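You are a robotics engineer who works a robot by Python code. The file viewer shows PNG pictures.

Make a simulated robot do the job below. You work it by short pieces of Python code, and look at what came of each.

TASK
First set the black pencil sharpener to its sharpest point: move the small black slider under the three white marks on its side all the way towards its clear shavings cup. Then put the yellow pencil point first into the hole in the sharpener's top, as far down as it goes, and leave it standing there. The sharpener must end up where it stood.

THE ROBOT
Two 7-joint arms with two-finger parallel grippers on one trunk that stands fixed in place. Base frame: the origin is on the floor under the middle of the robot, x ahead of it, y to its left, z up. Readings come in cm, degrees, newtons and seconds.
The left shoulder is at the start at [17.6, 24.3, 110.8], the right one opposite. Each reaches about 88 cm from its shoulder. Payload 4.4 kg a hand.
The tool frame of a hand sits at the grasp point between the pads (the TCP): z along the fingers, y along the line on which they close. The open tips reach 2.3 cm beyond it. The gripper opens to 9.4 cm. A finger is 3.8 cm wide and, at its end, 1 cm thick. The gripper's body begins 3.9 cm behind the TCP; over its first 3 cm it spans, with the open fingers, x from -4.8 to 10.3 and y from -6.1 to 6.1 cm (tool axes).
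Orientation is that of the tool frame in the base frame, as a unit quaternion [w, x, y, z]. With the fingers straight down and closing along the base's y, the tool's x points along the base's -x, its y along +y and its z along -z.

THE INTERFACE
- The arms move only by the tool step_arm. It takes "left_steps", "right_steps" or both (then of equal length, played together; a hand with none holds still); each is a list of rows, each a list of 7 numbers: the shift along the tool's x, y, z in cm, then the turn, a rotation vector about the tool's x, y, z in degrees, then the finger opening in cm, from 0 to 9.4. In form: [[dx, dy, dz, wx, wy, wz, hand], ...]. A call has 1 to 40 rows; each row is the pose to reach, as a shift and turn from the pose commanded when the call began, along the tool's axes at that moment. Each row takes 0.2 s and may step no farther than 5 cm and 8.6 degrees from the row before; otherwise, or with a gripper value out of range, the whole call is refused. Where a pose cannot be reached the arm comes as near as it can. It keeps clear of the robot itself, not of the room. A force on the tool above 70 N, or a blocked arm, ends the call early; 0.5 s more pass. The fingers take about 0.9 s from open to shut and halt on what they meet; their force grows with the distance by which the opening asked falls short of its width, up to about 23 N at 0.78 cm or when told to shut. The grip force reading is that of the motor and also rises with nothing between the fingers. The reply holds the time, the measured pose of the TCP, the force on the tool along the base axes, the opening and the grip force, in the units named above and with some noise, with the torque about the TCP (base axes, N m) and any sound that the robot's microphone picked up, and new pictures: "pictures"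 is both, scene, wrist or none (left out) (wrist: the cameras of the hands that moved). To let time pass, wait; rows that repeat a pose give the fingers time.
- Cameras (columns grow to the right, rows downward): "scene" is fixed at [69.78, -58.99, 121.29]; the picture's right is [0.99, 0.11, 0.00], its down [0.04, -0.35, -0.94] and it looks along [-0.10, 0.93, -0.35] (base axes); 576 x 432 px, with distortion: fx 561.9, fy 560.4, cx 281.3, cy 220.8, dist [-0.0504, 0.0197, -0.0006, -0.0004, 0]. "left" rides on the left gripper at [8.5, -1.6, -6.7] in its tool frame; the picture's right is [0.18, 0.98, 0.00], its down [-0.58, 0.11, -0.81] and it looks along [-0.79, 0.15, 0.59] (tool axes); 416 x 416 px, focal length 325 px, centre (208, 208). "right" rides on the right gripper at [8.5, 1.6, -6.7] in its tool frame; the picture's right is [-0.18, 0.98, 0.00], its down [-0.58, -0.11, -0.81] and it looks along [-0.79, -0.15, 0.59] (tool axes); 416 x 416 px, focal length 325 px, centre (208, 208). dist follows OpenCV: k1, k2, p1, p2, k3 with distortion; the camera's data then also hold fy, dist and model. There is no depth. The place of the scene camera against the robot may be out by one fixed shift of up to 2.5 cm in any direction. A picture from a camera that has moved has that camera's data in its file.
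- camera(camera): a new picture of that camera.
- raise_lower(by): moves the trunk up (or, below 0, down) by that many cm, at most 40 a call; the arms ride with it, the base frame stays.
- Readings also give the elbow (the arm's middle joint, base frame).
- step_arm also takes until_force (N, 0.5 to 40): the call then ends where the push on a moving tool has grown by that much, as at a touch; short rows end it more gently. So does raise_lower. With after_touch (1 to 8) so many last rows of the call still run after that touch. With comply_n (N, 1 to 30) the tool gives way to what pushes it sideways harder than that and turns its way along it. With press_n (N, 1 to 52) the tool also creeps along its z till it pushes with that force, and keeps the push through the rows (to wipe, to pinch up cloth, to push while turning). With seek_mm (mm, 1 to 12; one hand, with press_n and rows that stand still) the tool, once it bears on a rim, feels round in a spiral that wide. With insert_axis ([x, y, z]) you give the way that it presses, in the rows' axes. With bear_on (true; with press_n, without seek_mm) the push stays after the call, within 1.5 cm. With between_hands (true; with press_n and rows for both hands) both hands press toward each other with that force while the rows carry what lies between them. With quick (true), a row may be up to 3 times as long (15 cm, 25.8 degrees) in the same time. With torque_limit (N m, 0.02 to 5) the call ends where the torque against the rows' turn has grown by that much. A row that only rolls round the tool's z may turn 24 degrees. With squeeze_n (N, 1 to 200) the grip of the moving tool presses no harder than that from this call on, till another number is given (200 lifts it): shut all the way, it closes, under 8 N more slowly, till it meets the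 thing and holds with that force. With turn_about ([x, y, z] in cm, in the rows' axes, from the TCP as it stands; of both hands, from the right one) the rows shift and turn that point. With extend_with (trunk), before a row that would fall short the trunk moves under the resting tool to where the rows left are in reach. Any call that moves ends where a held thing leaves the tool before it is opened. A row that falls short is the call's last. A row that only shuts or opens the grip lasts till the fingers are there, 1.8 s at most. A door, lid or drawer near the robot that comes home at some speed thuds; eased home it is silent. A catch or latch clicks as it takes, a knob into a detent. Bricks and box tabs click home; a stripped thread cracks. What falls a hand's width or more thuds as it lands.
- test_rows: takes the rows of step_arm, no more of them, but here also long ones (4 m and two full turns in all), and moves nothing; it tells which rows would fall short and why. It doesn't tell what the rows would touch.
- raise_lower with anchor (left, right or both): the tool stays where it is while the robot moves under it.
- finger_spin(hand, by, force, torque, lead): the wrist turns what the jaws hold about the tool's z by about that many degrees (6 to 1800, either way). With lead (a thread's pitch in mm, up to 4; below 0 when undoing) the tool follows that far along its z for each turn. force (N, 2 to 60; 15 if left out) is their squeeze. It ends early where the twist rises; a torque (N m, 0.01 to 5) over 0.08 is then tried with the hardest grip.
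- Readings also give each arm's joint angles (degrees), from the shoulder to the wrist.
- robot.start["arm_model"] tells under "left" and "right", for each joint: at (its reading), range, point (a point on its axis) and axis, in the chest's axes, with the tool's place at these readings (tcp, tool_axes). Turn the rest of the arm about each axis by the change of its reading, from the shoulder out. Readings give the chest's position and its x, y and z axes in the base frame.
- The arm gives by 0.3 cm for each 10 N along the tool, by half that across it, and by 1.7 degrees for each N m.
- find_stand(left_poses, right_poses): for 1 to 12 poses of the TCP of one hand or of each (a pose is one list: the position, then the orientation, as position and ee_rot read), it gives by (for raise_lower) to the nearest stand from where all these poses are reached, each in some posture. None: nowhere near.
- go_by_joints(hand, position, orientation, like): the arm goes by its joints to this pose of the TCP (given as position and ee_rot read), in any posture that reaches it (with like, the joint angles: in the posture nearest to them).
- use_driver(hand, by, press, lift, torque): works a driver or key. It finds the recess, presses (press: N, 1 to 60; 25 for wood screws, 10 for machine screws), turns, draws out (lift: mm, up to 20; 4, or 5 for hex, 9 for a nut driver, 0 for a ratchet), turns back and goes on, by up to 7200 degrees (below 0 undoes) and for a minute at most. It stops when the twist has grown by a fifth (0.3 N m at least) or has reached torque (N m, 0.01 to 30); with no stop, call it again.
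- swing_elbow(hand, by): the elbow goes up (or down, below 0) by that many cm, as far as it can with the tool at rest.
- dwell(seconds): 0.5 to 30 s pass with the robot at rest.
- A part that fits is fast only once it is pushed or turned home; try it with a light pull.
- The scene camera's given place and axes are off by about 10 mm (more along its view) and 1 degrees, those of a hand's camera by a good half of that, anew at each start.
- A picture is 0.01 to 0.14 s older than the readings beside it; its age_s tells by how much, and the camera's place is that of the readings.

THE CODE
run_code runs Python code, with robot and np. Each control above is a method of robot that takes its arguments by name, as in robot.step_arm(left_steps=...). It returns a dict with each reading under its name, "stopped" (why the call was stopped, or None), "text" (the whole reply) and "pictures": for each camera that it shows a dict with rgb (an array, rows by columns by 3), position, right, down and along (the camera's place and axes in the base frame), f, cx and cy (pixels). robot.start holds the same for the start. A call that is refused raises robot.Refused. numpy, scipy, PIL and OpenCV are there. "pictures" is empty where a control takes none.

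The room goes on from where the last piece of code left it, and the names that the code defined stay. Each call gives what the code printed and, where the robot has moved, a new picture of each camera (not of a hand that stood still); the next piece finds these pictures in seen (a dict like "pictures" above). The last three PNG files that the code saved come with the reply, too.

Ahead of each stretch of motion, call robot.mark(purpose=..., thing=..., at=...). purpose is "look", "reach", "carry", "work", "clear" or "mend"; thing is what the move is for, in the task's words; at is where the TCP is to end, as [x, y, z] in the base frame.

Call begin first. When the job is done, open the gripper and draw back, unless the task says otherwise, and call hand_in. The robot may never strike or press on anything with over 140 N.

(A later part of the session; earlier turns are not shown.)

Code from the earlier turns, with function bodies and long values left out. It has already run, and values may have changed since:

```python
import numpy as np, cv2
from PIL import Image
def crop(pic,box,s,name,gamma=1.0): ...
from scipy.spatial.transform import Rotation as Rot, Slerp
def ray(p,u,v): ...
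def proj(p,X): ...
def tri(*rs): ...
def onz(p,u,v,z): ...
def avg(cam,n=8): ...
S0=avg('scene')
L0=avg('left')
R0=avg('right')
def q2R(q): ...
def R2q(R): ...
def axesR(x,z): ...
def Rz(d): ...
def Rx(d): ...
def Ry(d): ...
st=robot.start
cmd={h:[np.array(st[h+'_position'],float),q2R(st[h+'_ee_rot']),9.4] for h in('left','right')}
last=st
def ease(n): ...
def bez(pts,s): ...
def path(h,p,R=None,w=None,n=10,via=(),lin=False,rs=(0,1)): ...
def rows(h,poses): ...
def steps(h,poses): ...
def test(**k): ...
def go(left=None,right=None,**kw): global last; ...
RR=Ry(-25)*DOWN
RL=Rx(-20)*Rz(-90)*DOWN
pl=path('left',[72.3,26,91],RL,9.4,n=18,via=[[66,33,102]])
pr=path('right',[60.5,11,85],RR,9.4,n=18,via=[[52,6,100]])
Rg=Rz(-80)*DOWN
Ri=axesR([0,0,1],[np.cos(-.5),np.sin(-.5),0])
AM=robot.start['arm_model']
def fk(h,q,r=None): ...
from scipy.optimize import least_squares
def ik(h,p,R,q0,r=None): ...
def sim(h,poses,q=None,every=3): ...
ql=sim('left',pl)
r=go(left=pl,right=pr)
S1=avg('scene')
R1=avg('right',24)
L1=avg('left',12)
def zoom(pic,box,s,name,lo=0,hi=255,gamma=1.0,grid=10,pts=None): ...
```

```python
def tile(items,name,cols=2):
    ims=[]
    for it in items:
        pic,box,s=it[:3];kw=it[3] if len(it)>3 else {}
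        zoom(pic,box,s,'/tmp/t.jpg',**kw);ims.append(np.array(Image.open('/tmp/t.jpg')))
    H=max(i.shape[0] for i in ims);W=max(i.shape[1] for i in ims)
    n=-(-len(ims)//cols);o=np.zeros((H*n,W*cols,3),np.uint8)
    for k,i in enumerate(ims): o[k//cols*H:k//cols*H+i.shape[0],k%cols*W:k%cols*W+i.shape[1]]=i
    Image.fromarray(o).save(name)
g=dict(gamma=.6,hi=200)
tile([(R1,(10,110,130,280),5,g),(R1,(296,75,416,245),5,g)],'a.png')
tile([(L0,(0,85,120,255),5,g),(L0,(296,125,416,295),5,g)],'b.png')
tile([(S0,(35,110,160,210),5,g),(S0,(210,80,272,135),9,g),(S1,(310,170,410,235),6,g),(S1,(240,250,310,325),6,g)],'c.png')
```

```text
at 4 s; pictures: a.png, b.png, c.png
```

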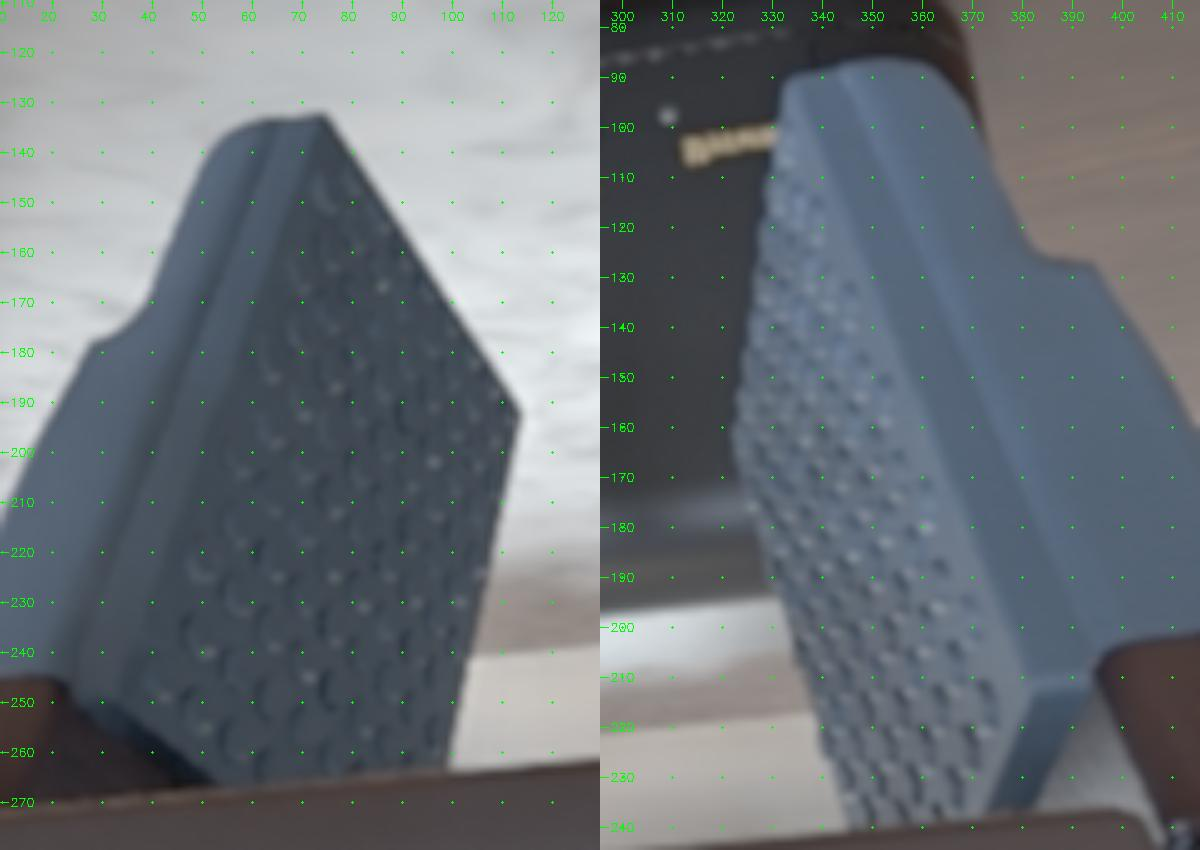

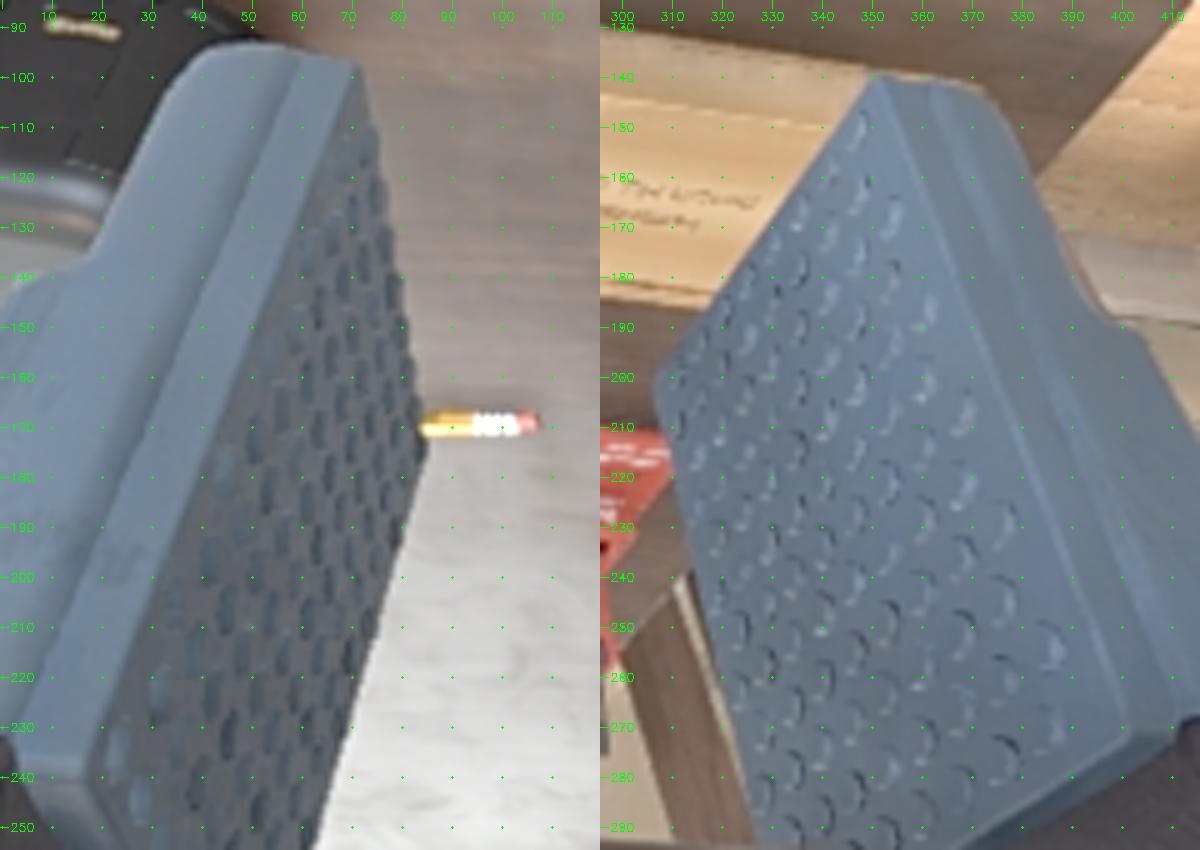

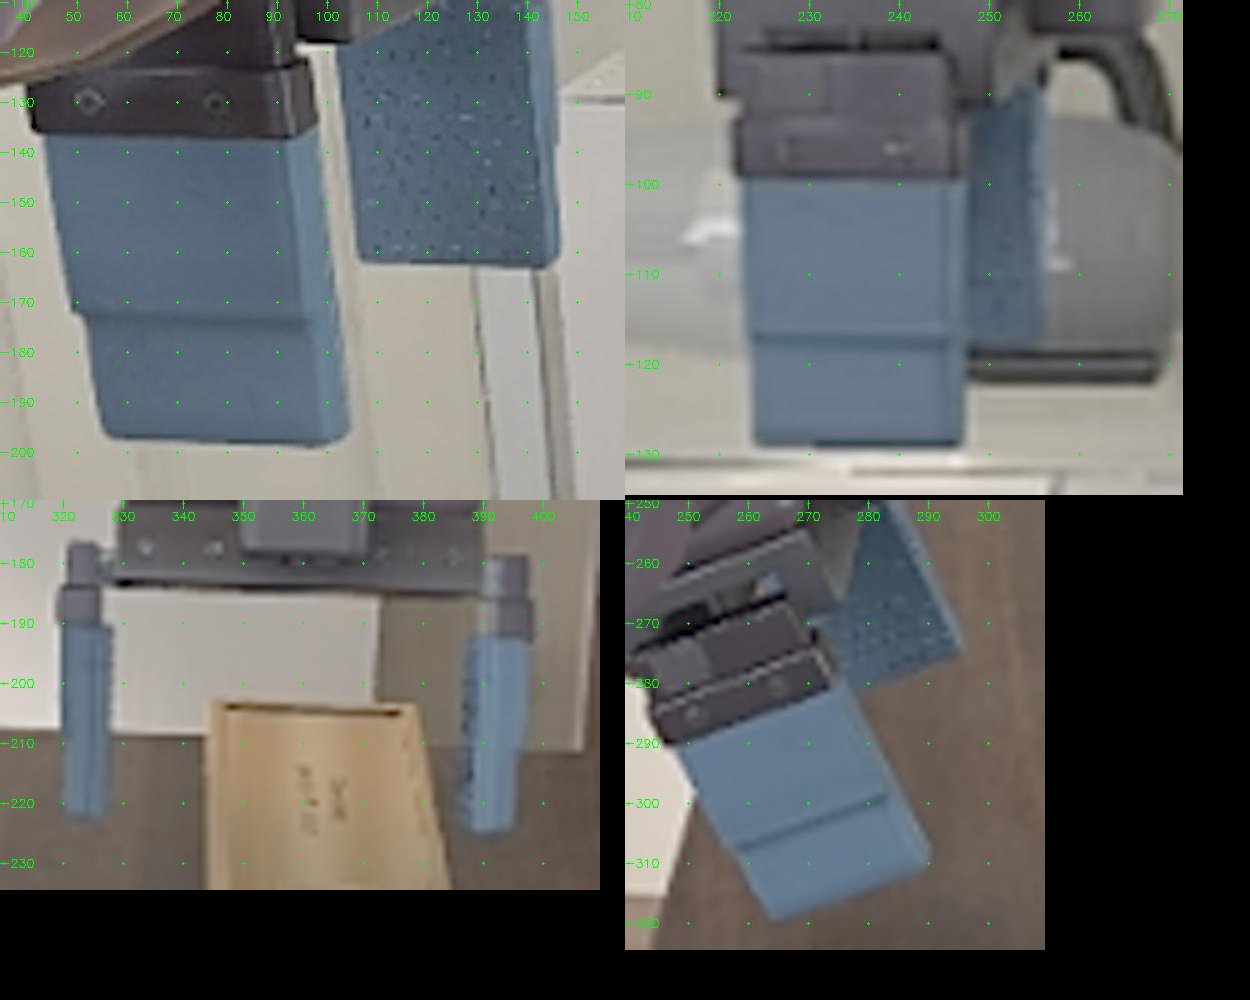

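```python
def pose_of(r,h): return np.array(r[h+'_position'],float),q2R(r[h+'_ee_rot'])
def avg(cam,n=10):
    rs=[robot.camera(camera=cam) for i in range(n)]
    ps=[x['pictures'][cam] for x in rs]
    p=dict(ps[-1]);p['rgb']=np.mean([q['rgb'].astype(float) for q in ps],0)
    for k in('position','right','down','along'): p[k]=np.mean([q[k] for q in ps],0)
    p['cam']=cam;p['r']=last
    return p
print(robot.camera(camera='right')['text'])
for p,c,rr in((S0,'scene',st),(L0,'left',st),(R0,'right',st),(S1,'scene',r),(L1,'left',r),(R1,'right',r)): p['cam']=c;p['r']=rr
r1=r
CAL={c:np.zeros(6) for c in('scene','left','right')}
def cal(p,C=None):
    c=(C or CAL)[p['cam']];M=np.c_[p['right'],p['down'],p['along']]
    q=dict(p);q['position']=p['position']+M@c[:3]
    M=M@Rot.from_rotvec(np.radians(c[3:])).as_matrix()
    q['right'],q['down'],q['along']=M.T;return q
# (picture, hand, sign x, y, tip/base, u, v)
FO=[(R1,'right',1,-4.7,0,75,132),(R1,'right',-1,-4.7,0,114.3,192.5),(R1,'right',1,-4.7,1,32.5,251),(R1,'right',1,4.7,0,332.7,89.5),(R1,'right',-1,4.7,0,322,162),(R1,'right',1,4.7,1,382.5,212.5),
(L0,'left',1,-4.7,0,71.5,97),(L0,'left',-1,-4.7,0,85,173.5),(L0,'left',1,-4.7,1,16.5,239),(L0,'left',1,4.7,0,350.5,139),(L0,'left',-1,4.7,0,306,200.5),(L0,'left',1,4.7,1,402,271),
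(S0,'right',1,-5.6,0,55.5,197),(S0,'right',-1,-5.6,0,99.5,199),(S0,'right',1,4.7,0,106.5,162),(S0,'right',-1,4.7,0,143.5,163.3),
(S0,'left',1,-5.6,0,224,129),(S0,'left',-1,-5.6,0,246,129.3),(S0,'left',-1,4.7,0,255.5,118),
(S1,'right',1,-5.6,0,264,319.7),(S1,'right',-1,-4.7,0,290.7,309),(S1,'right',-1,4.7,0,296,275.3),(S1,'left',1,-5.2,0,323.5,222.3),(S1,'left',1,5.2,0,390.3,225)]
PO={'hole':[(L1,182.8,156),(R1,272.3,206.6),(S1,355.5,285.3)],
'ptip':[(L1,325,126.5),(S1,463,362.8)],
'eraser':[(S0,420.4,295.8),(L0,107.5,168.6)],
'usb':[(S0,484,269.5),(L0,169.5,221)],
'red':[(S0,294.3,365.5),(R0,178,185)],
'green':[(S0,251.3,399.5),(R0,141.5,161)],
'led':[(R1,309,97.7),(L0,9.5,86)]}
def BA():
    global CAL,PT,G
    names=list(PO);X0=[tri(*[ray(p,u,v) for p,u,v in PO[n]])[0] for n in names]
    G0=np.array([1.85,2.3,1.85,-2.3])
    def f(x):
        C={c:x[6*i:6*i+6] for i,c in enumerate(('scene','left','right'))};G=x[18:22];X=x[22:].reshape(-1,3)
        e=[C['scene']/[1,1,1.5,.7,.7,.7],C['left']/.35,C['right']/.35,(G-G0)/[.1,.05,.1,.5]]
        for p,h,sx,y,b,u,v in FO:
            t,R=pose_of(p['r'],h)
            e.append((proj(cal(p,C),t+R.apply([sx*G[2*b],y,G[2*b+1]]))-[u,v])/1.2)
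        for n,P_ in zip(names,X):
            for p,u,v in PO[n]: e.append((proj(cal(p,C),P_)-[u,v])/.7)
        return np.concatenate(e)
    s=least_squares(f,np.r_[np.zeros(18),G0,np.ravel(X0)])
    x=s.x;CAL={c:x[6*i:6*i+6] for i,c in enumerate(('scene','left','right'))};G=x[18:22]
    PT=dict(zip(names,x[22:].reshape(-1,3)))
    print(CAL,G);print(PT);print('res',s.fun[22:].round(1))
BA()
```

```text
taken
{'scene': array([-1.58, -1.02, -0.08, -0.94,  0.71, -0.1 ]), 'left': array([-0.18, -0.5 ,  0.12, -0.52,  0.26,  0.08]), 'right': array([ 0.01,  0.08, -0.61,  0.2 ,  0.09,  0.64])} [ 1.81  2.3   1.83 -2.79]
{'hole': array([71.98, 13.86, 83.66]), 'ptip': array([87.16,  8.03, 75.45]), 'eraser': array([83.68, 26.72, 75.5 ]), 'usb': array([96.81, 37.78, 75.66]), 'red': array([ 65.6 , -20.24,  94.02]), 'green': array([ 62.45, -23.42,  92.81]), 'led': array([69.23, 16.9 , 77.4 ])}
res [-0.2  0.1  0.3 -0.6 -0.4 -0.4  0.   0.1  0.8  1.7 -0.2 -0.1  0.7 -0.3
  0.6  0.2 -0.5 -0.1 -0.1 -0.3  0.5 -0.8 -0.6  0.5 -0.2  0.  -0.2 -0.1
 -0.4  0.1 -0.7  0.   0.8  0.6  0.5  0.8  0.   0.   1.   0.3 -0.3 -0.8
 -0.4  0.6  1.3 -1.2 -0.9 -1.4 -0.1  0.1  0.2  0.1  0.2  0.5  0.3  0.2
 -0.4  0.2 -0.1  0.1  0.   0.1 -0.2  0.2  0.   0.3  0.3 -0.2 -0.3 -0.4
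  0.  -0.  -0.1 -0.1  0.1 -0.2 -0.3  0.3]
at 4 s; pictures: none, as the robot has not moved
```

```python
def onx(p,u,v,x):
    o,d=ray(p,u,v);return o+d*(x-o[0])/d[0]
R1c,L1c,S1c,L0c=cal(R1),cal(L1),cal(S1),cal(L0)
for nm,u,v in(('slot lo',242.5,101.5),('slot hi',243,110.7),('sl a lo',266,98),('sl a hi',266.5,107),('sl b lo',294.3,93.3),('sl b hi',295.5,103),('m1',257.5,111.5),('m2',269.3,110),('m3',281.7,108),('seam a',227,98),('seam b',319.5,83),('bottom',226,86),('bottom2',300,75),('top a',237,203),('top b',325,195)):
    print(nm,onx(R1c,u,v,69.25))
print('seam on z',onz(R1c,227,98,76.45),onz(R1c,319.5,83,76.45))
def rect(p,o,ex,ey,xr,yr,s,name,lo=0,hi=255,gamma=.6):
    xs=np.arange(xr[0],xr[1],1/s*np.sign(xr[1]-xr[0]));ys=np.arange(yr[0],yr[1],1/s*np.sign(yr[1]-yr[0]))
    A,B=np.meshgrid(xs,ys);X=np.array(o)+A.reshape(-1,1)*np.array(ex)+B.reshape(-1,1)*np.array(ey)
    uv=proj(p,X).astype(np.float32)
    a=cv2.remap(p['rgb'].astype(np.float32),uv[:,0].reshape(A.shape),uv[:,1].reshape(A.shape),cv2.INTER_CUBIC)
    a=np.ascontiguousarray((255*np.clip((a-lo)/(hi-lo),0,1)**gamma).astype(np.uint8))
    for x in range(int(np.ceil(min(xr))),int(max(xr))+1):
        i=int(abs(x-xr[0])*s);cv2.putText(a,str(x),(i-8,12),0,.4,(0,255,0),1)
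        for y in range(int(np.ceil(min(yr))),int(max(yr))+1):
            j=int(abs(y-yr[0])*s);cv2.circle(a,(i,j),1,(0,255,0),-1);cv2.putText(a,str(y),(2,j+4),0,.4,(0,255,0),1)
    Image.fromarray(a).save(name)
rect(R1c,[69.25,0,0],[0,1,0],[0,0,1],(24,7),(85,74),65,'a.png',hi=150,gamma=.5)
rect(L1c,[0,0,83.3],[0,1,0],[1,0,0],(26,6),(78,66),50,'b.png')
zoom(S1,(325,290,355,345),18,'c.png',0,90,.8,grid=5,pts=proj(S1c,[[69.25,y,77.0] for y in(14,16)]+[[68.95,y,77.0] for y in(14,16)]))
```

```text
slot lo [69.25 12.67 76.9 ]
slot hi [69.25 12.64 77.56]
sl a lo [69.25 14.22 76.92]
sl a hi [69.25 14.17 77.56]
sl b lo [69.25 16.04 76.92]
sl b hi [69.25 16.02 77.61]
m1 [69.25 13.56 77.78]
m2 [69.25 14.32 77.8 ]
m3 [69.25 15.12 77.8 ]
seam a [69.25 11.68 76.46]
seam b [69.25 17.68 76.49]
bottom [69.25 11.7  75.56]
bottom2 [69.25 16.57 75.7 ]
top a [69.25 11.6  83.69]
top b [69.25 16.9  83.84]
seam on z [69.26 11.68 76.45] [69.32 17.7  76.45]
at 4 s; pictures: a.png, b.png, c.png
```

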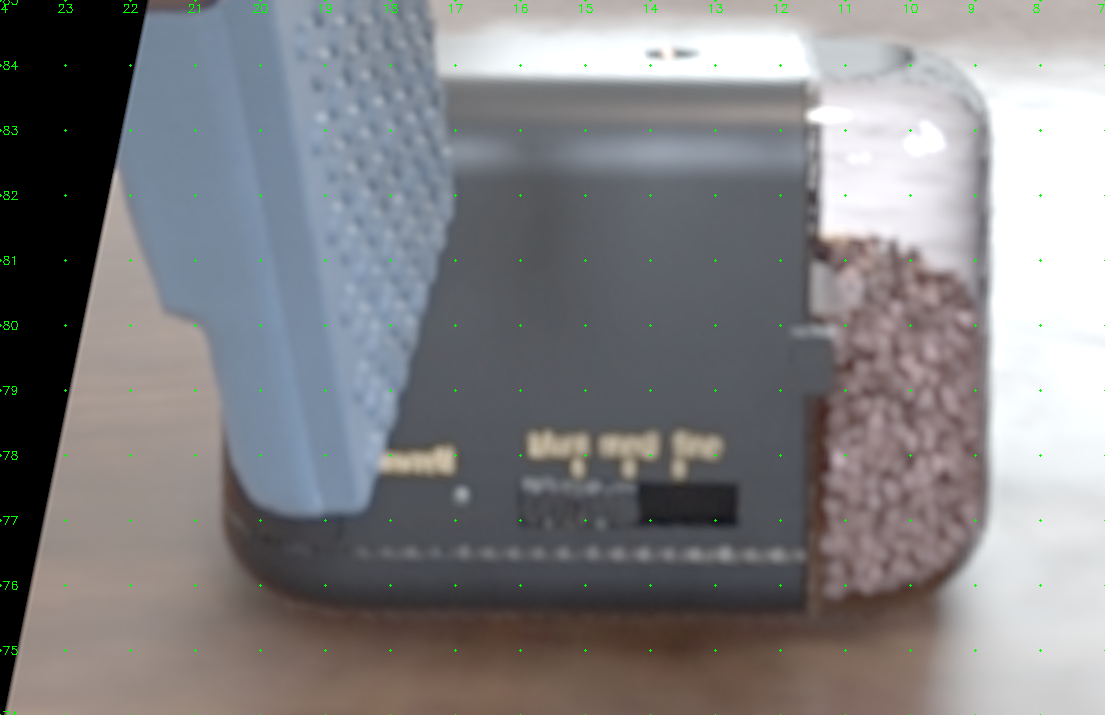

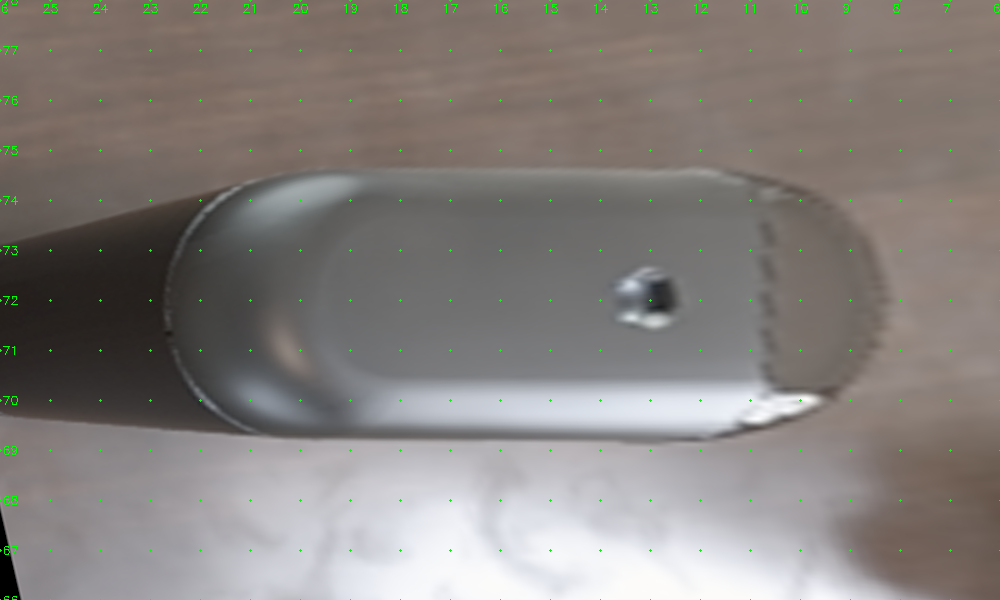

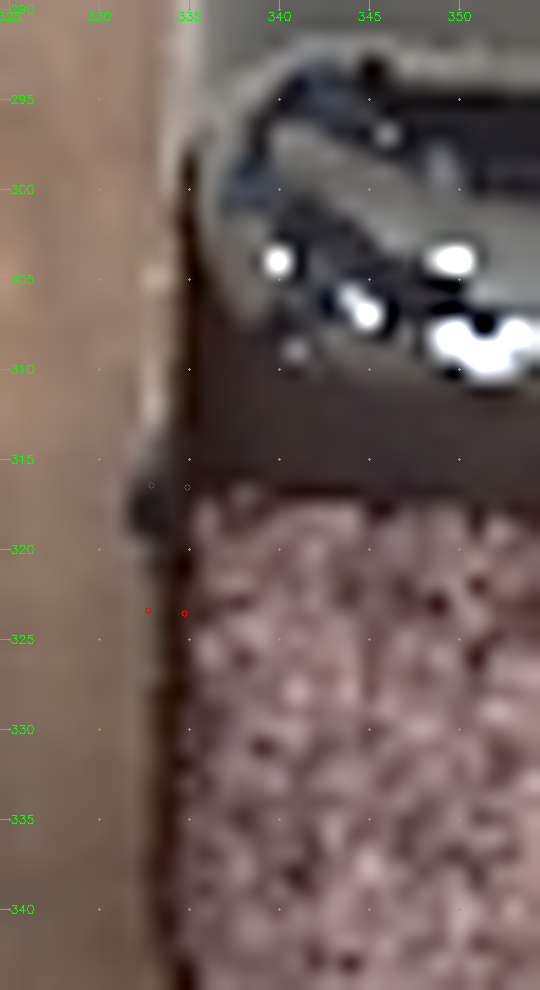

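```python
CORN=np.array([-1.81,4.7,2.3])
def tcp_for(c,R,loc): return np.array(c,float)-R.apply(loc)
RL2=Rz(-.5)*RL
RR2=Rz(-4)*RR   # the far finger stays off the cup
pl=path('left',[71.95,19.4,83.0],RL2,7.2,n=8,via=[[72,21,88.5]])
pl+= [(pl[-1][0],RL2,0.0)]
pr=path('right',tcp_for([69.1,16.5,77.25],RR2,CORN),RR2,9.4,n=9)
print(pr[-1][0])
test(left=pl,right=pr)
pl2=pl[:-1]+[(pl[-1][0],RL2,5.7)]
test(left=pl2,right=pr)
print('cam',pr[-1][0]+RR2.apply([8.5,1.6,-6.7]),'low corner',pr[-1][0]+RR2.apply([1.9,4.7,2.3]))
sim('right',pr)
```

```text
[66.17 11.99 78.57]
left max step (np.float64(1.9160565312409168), np.float64(0.09179687500000198))
right max step (np.float64(1.432080460715241), np.float64(0.6639231824417003))
every row is in reach
left max step (np.float64(1.9160565312409168), np.float64(0.09179687500000198))
right max step (np.float64(1.432080460715241), np.float64(0.6639231824417003))
every row is in reach
cam [55.77 14.32 81.05] low corner [65.75 16.73 75.68]
2 [ 103.   25.  -84.   98. -128.   85.  -79.] 0.0 elbow [ 56. -23. 104.] wrist [55. 11. 98.]
5 [ 101.   22.  -85.   90. -129.   81.  -81.] 0.0 elbow [ 56. -22. 103.] wrist [58. 12. 95.]
8 [ 100.   21.  -85.   85. -130.   79.  -82.] 0.0 elbow [ 55. -21. 102.] wrist [59. 12. 93.]
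at 4 s; pictures: scene
```

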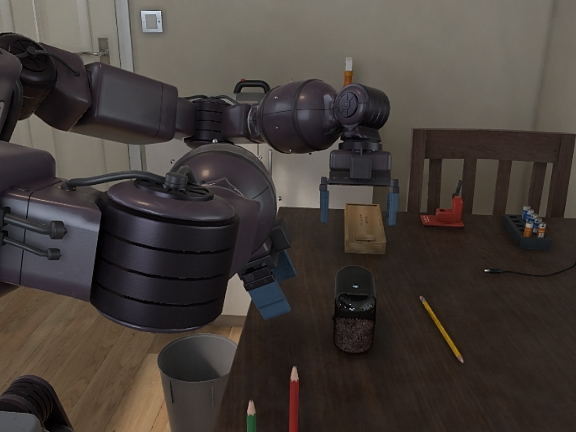

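```python
RR2=Rz(1.5)*RR
pl=path('left',[71.95,19.4,83.0],RL2,7.0,n=9,via=[[72,21,88.5]])
pl+= [(pl[-1][0],RL2,5.1)]*3
pr=path('right',tcp_for([68.3,16.55,77.35],RR2,CORN),RR2,9.4,n=12)
robot.mark(purpose='reach',thing='black pencil sharpener and its slider',at=[float(x) for x in pr[-1][0]])
r2=go(left=pl,right=pr)
S2=avg('scene');L2=avg('left');R2=avg('right',24)
R2c=cal(R2)
zoom(R2,(230,120,370,210),8,'a.png',0,120,.7,pts=proj(R2c,[[69.25,y,z] for y in(12.65,14.2,16.03) for z in(76.92,77.57)]))
zoom(S2,(280,230,410,370),7,'b.png',0,200,.6)
```

```text
t: 6.8
left_position: [72.15, 19.36, 83.38]
left_ee_rot: [0.122, 0.7, 0.693, -0.124]
left_contact_force: [-0.2, -0.4, 4.8]
left_moment: [-0.01, 0.14, -0.02]
left_width: 5.82
left_finger_force: 23.3
left_joint angles: [67.3, 51.1, -34.7, 91.2, 77.3, -86.0, -48.5]
left_elbow: [44.34, 45.47, 94.41]
right_position: [65.98, 11.99, 78.82]
right_ee_rot: [0.216, -0.014, 0.976, 0.002]
right_contact_force: [-0.5, 0.4, 0.1]
right_moment: [-0.01, 0.01, 0.0]
right_width: 9.42
right_finger_force: 0.0
right_joint angles: [100.9, 22.0, -86.1, 87.0, -129.6, 76.7, -86.6]
right_elbow: [55.44, -21.45, 102.39]
left joints allow a turn about the tool's z of: [120.0, -230.0]
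right joints allow a turn about the tool's z of: [290.0, -100.0]
trunk travel left (down, up): [-12.7, 26.2]
chest position: [14.46, -0.06, 111.91]
chest axes: [[0.8985, 0.0, -0.439], [0.0, 1.0, 0.0], [0.439, 0.0, 0.8985]]
at 7 s; pictures: scene, right, left, a.png, b.png
```

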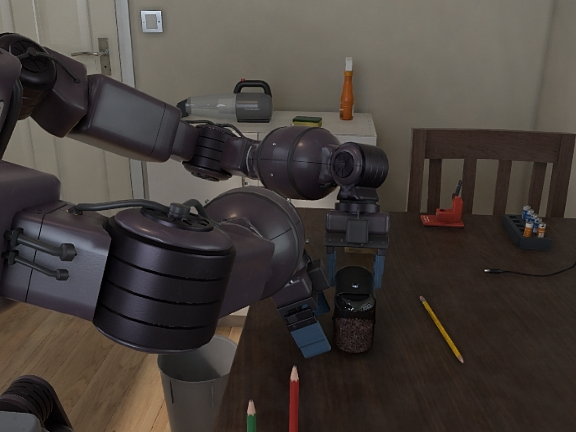

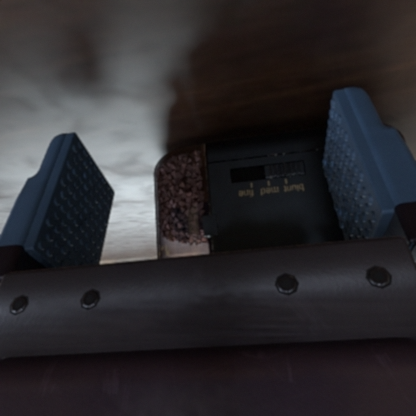

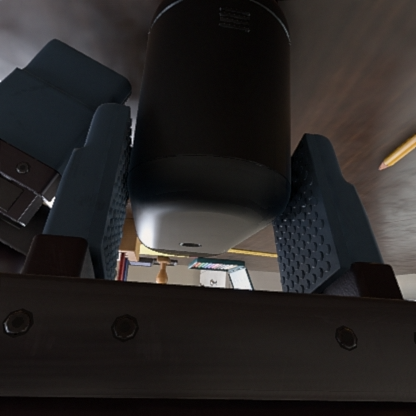

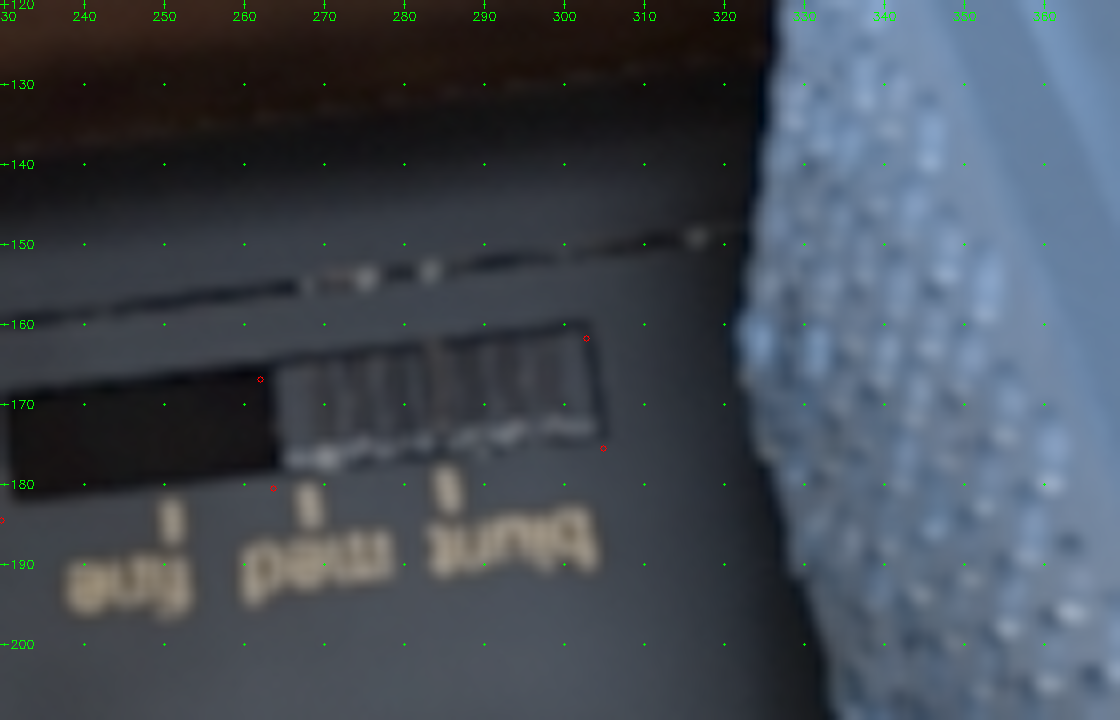

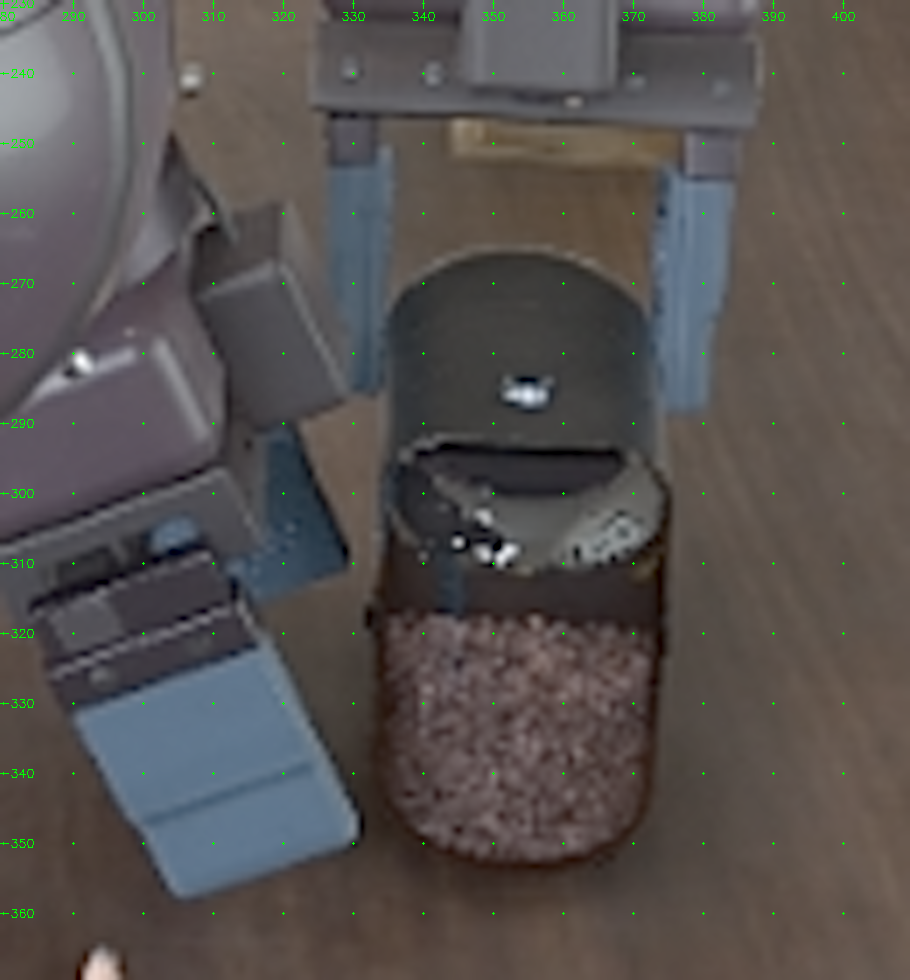

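```python
PO.update({'m1':[(R1,257.4,111.6),(R2,251,184.7)],'m2':[(R1,269.3,109.8),(R2,268.2,182.6)],'m3':[(R1,281.7,108),(R2,285.5,180.5)],
'slot_lo':[(R1,242.3,101.5),(R2,230.3,168.3)],'slot_hi':[(R1,243,110.7),(R2,231,182.5)],'end_lo':[(R1,294.5,93.2),(R2,303.6,159.5)]})
FO.append((S2,'right',-1,4.7,0,329.7,310))
BA()
R2c=cal(R2);S2c=cal(S2)
t,R=pose_of(r2,'right');print('corner',t+R.apply(CORN),'cmd',cmd['right'][0],'meas',t,(R*cmd['right'][1].inv()).as_rotvec(degrees=True))
print('cam nominal',R.inv().apply(R2['position']-t),pose_of(r1,'right')[1].inv().apply(R1['position']-pose_of(r1,'right')[0]))
zoom(R2,(255,150,315,190),18,'a.png',0,50,.9,grid=5)
zoom(S2,(322,295,345,335),22,'b.png',0,70,.8,grid=5,pts=proj(S2c,[PT['end_lo'],PT['m3'],PT['slot_lo']]))
```

```text
{'scene': array([-1.53, -1.06, -0.12, -0.97,  0.67, -0.12]), 'left': array([-0.18, -0.5 ,  0.12, -0.5 ,  0.3 ,  0.09]), 'right': array([-0.04,  0.1 , -0.62,  0.26,  0.3 ,  0.73])} [ 1.81  2.3   1.83 -2.79]
{'hole': array([71.99, 13.9 , 83.66]), 'ptip': array([87.19,  8.03, 75.44]), 'eraser': array([83.69, 26.75, 75.47]), 'usb': array([96.82, 37.82, 75.63]), 'red': array([ 65.63, -20.17,  93.97]), 'green': array([ 62.47, -23.35,  92.75]), 'led': array([69.19, 16.94, 77.41]), 'm1': array([69.6 , 13.62, 77.6 ]), 'm2': array([69.63, 14.42, 77.59]), 'm3': array([69.68, 15.22, 77.58]), 'slot_lo': array([69.72, 12.73, 76.63]), 'slot_hi': array([69.6 , 12.7 , 77.37]), 'end_lo': array([69.65, 16.17, 76.69])}
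res [-0.3  0.2  0.1 -0.5 -0.1 -0.2 -0.1  0.1  0.5  1.6  0.1 -0.4  0.7 -0.4
  0.6  0.2 -0.5 -0.1 -0.1 -0.3  0.4 -0.7 -0.6  0.5 -0.2  0.1 -0.3 -0.1
 -0.4  0.1 -0.8  0.1  0.8  0.5  0.6  0.8  0.1 -0.   0.9  0.2 -0.3 -0.9
 -0.4  0.5  1.3 -1.3 -0.9 -1.4  0.2  0.8 -0.1  0.   0.1  0.1  0.1  0.3
  0.3  0.2 -0.4  0.3 -0.1  0.1  0.   0.1 -0.2  0.3  0.   0.3  0.3 -0.3
 -0.3 -0.4  0.1 -0.1 -0.1 -0.2  0.1 -0.2 -0.2  0.3  0.2 -0.  -0.1  0.
  0.3 -0.  -0.2  0.   0.1 -0.  -0.1  0.   0.6  0.  -0.4 -0.   0.5  0.
 -0.3 -0.   0.  -0.  -0.   0. ]
corner [68.46 16.76 77.49] cmd [65.81 11.78 78.67] meas [65.98 11.99 78.82] [-0.12  0.04  0.12]
cam nominal [ 8.48  1.57 -6.78] [ 8.47  1.64 -6.92]
at 7 s; pictures: a.png, b.png
```

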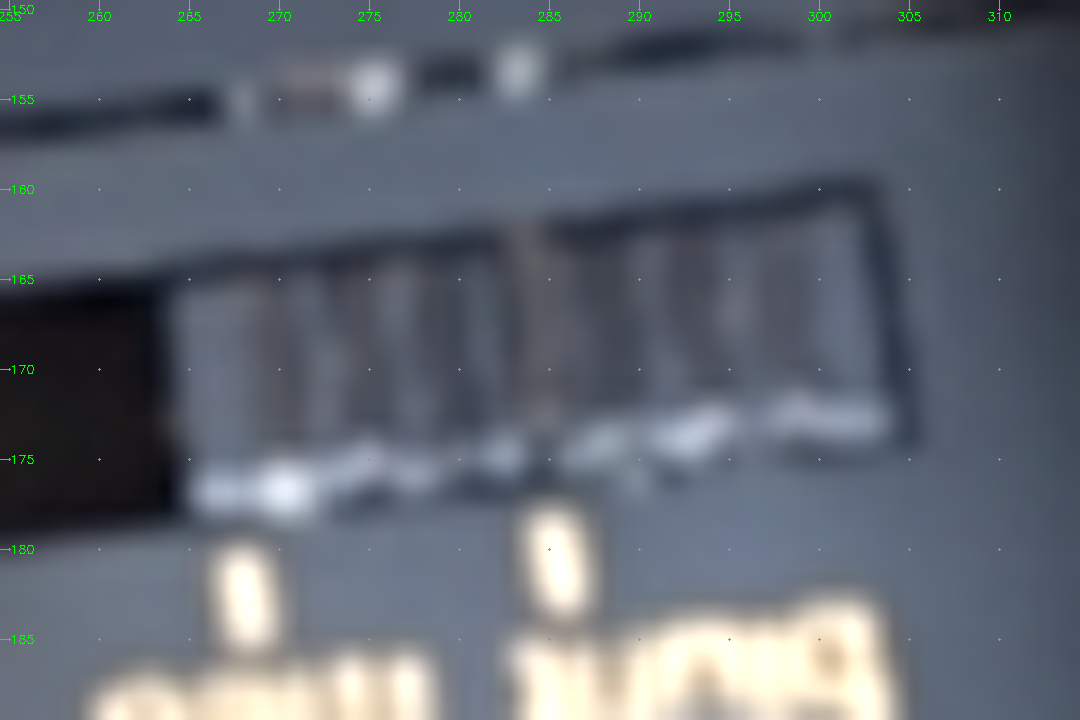

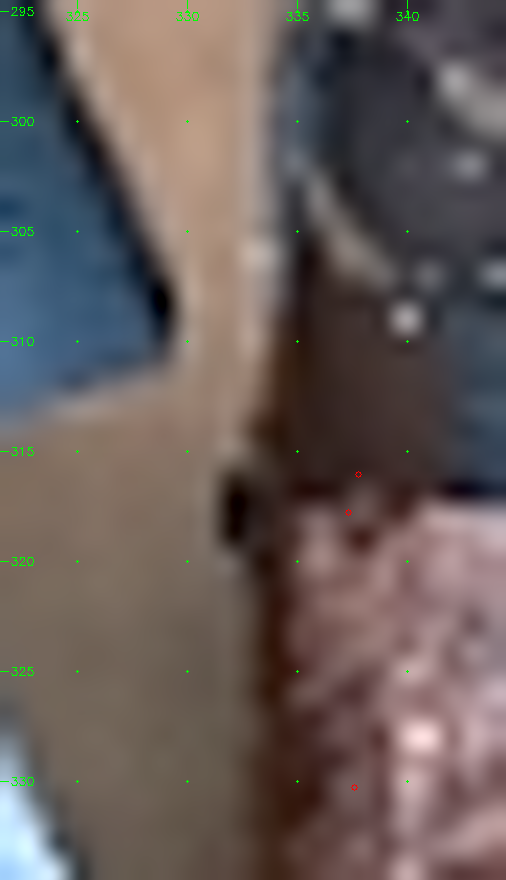

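```python
end=onx(R2c,303.7,167,69.1);print('slider end',end,'ridge',onx(R2c,284,169,69.1),'slot end',onx(R2c,230.6,175.4,69.1))
CAMOFF={h:pose_of(st,h)[1].inv().apply(p['position']-pose_of(st,h)[0]) for h,p in(('left',L0),('right',R0))}
o,d=ray(R2c,322,162);cn=o+d*((t+R.apply(CORN)-o)@d);print('corner',cn)
dl=np.array([0,end[1]+.25-cn[1],end[2]-.08-cn[2]]);print(dl)
p0=cmd['right'][0]
pr=[(p0+dl*min(1,(i+1)/3)+[.1*(i+1),0,0],RR2,9.4) for i in range(4)]
pr+=[(pr[3][0]+[.06*(i+1),0,0],RR2,9.4) for i in range(12)]
robot.mark(purpose='reach',thing='small black slider',at=[float(x) for x in t+dl+[.65,0,0]])
r3=go(right=pr,until_force=2.5)
R3=avg('right',16);S3=avg('scene')
zoom(R3,(230,120,370,210),8,'a.png',0,120,.7)
zoom(S3,(280,230,410,370),7,'b.png',0,200,.6)
```

```text
slider end [69.1  16.02 77.22] ridge [69.1  15.16 77.2 ] slot end [69.1  12.75 77.18]
corner [68.42 16.67 77.31]
[ 0.   -0.4  -0.17]
t: 9.5
left_position: [72.14, 19.36, 83.38]
left_ee_rot: [0.122, 0.7, 0.693, -0.124]
left_contact_force: [0.1, 0.4, -1.2]
left_moment: [-0.04, 0.06, 0.0]
left_width: 5.82
left_finger_force: 23.5
left_joint angles: [67.3, 51.2, -34.7, 91.3, 77.3, -86.0, -48.4]
left_elbow: [44.34, 45.47, 94.41]
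right_position: [66.48, 11.49, 78.77]
right_ee_rot: [0.216, -0.014, 0.976, 0.002]
right_contact_force: [-1.8, 0.5, -0.5]
right_moment: [0.03, 0.03, 0.05]
right_width: 9.42
right_finger_force: 0.0
right_joint angles: [100.9, 22.6, -86.1, 86.7, -129.5, 76.1, -87.3]
right_elbow: [55.72, -22.06, 102.36]
right joints allow a turn about the tool's z of: [290.0, -100.0]
trunk travel left (down, up): [-12.7, 26.2]
chest position: [14.51, -0.06, 111.88]
chest axes: [[0.898, 0.0, -0.44], [0.0, 1.0, 0.0], [0.44, 0.0, 0.898]]
stopped in row 11 (right hand): the force on the tool changed by as much as was asked; the commanded pose now lies on the row's line, as far along as the tool got
at 10 s; pictures: scene, right, a.png, b.png
```

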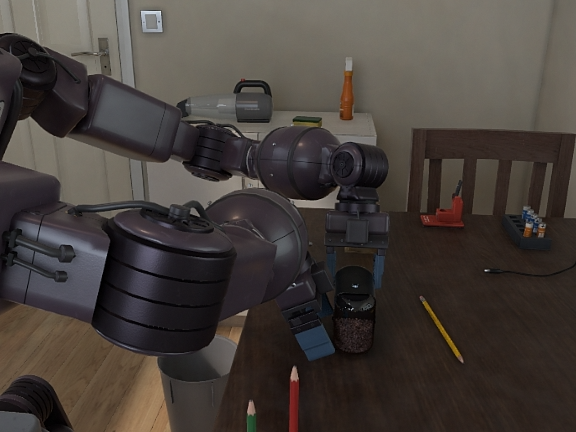

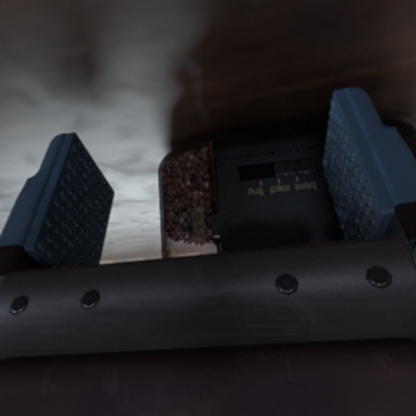

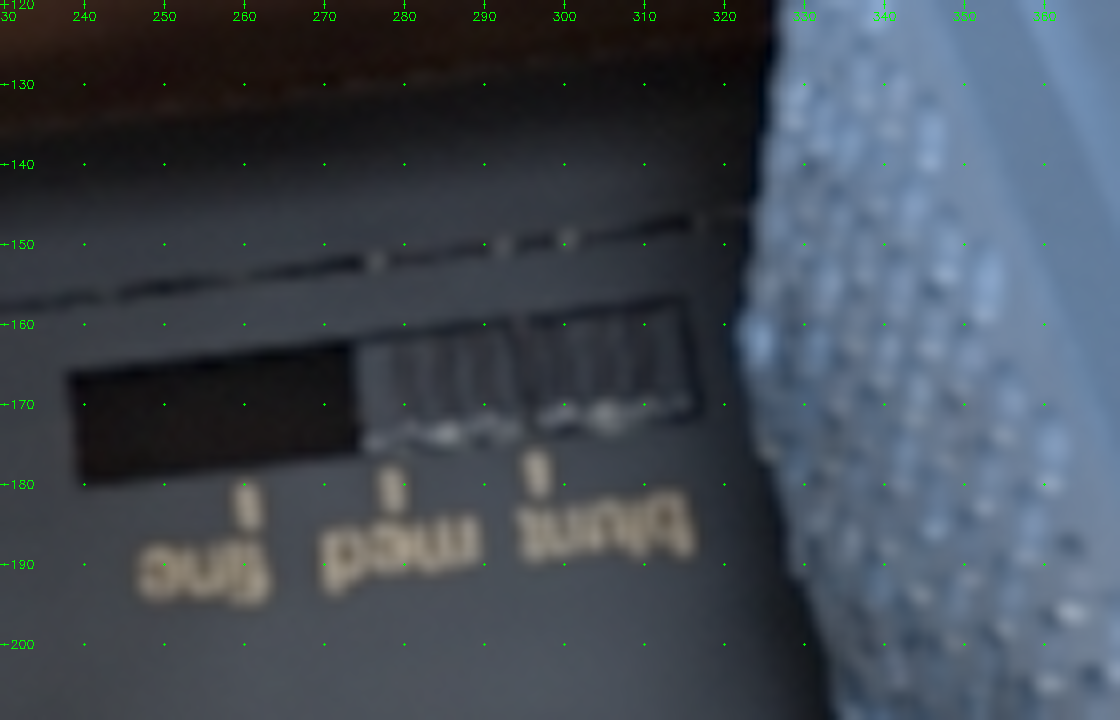

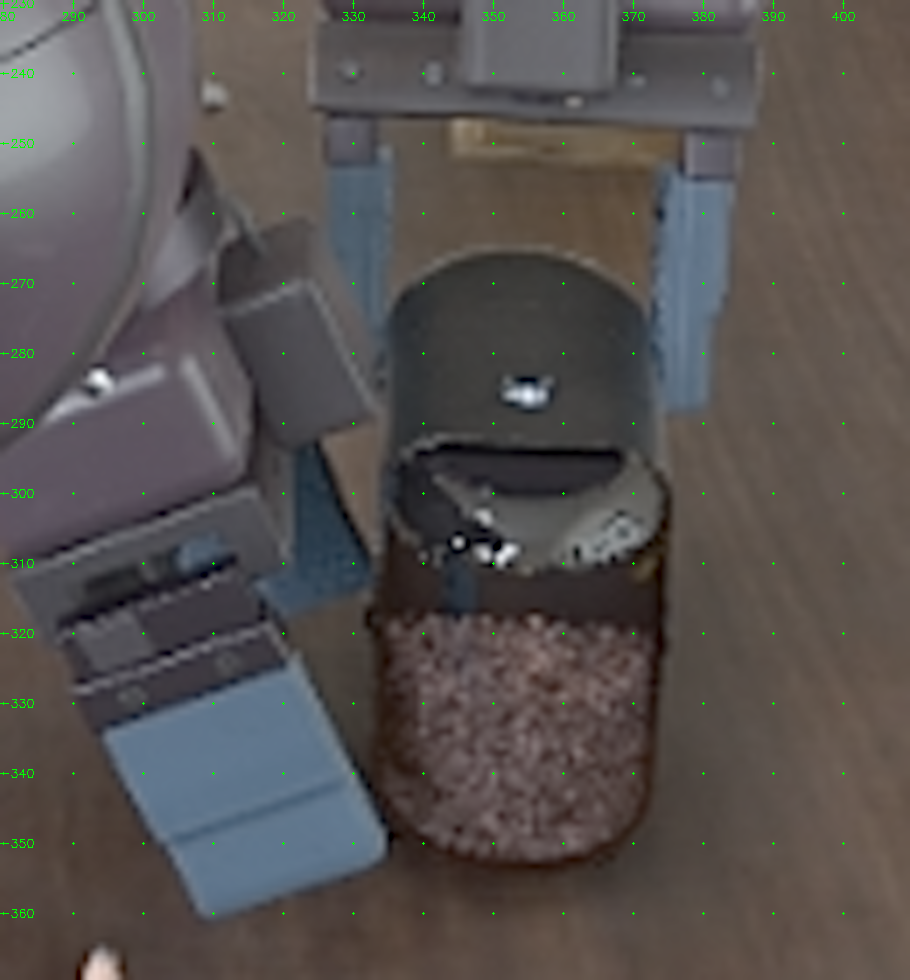

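```python
p0=cmd['right'][0].copy();Rc=cmd['right'][1]
pr=[(p0+[min(.03,.015*(i+1)),-.1*(i+1),0],Rc,9.4) for i in range(29)]
robot.mark(purpose='work',thing='small black slider',at=[float(x) for x in p0+[0,-1.9,0]])
r4=go(right=pr,until_force=9)
R4=avg('right',16);S4=avg('scene')
zoom(R4,(230,120,370,210),8,'a.png',0,120,.7)
zoom(S4,(280,230,410,370),7,'b.png',0,200,.6)
```

```text
t: 15.7
left_position: [71.95, 19.19, 83.3]
left_ee_rot: [0.123, 0.698, 0.694, -0.124]
left_contact_force: [-0.7, -4.2, 0.5]
left_moment: [-0.01, 0.08, 0.13]
left_width: 5.82
left_finger_force: 23.0
left_joint angles: [67.2, 51.1, -34.7, 91.3, 77.3, -85.9, -48.2]
left_elbow: [44.49, 45.37, 94.61]
right_position: [66.49, 8.68, 78.74]
right_ee_rot: [0.217, -0.015, 0.976, 0.003]
right_contact_force: [0.2, 5.5, -0.5]
right_moment: [0.06, 0.03, 0.16]
right_width: 9.42
right_finger_force: 0.1
right_joint angles: [100.1, 26.7, -86.5, 90.9, -130.0, 75.5, -87.1]
right_elbow: [55.5, -24.66, 102.5]
right joints allow a turn about the tool's z of: [290.0, -100.0]
trunk travel left (down, up): [-12.7, 26.2]
chest position: [14.5, -0.05, 111.9]
chest axes: [[0.8982, 0.0, -0.4396], [0.0, 1.0, 0.0], [0.4396, 0.0001, 0.8982]]
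heard: click, click
at 16 s; pictures: scene, right, a.png, b.png
```

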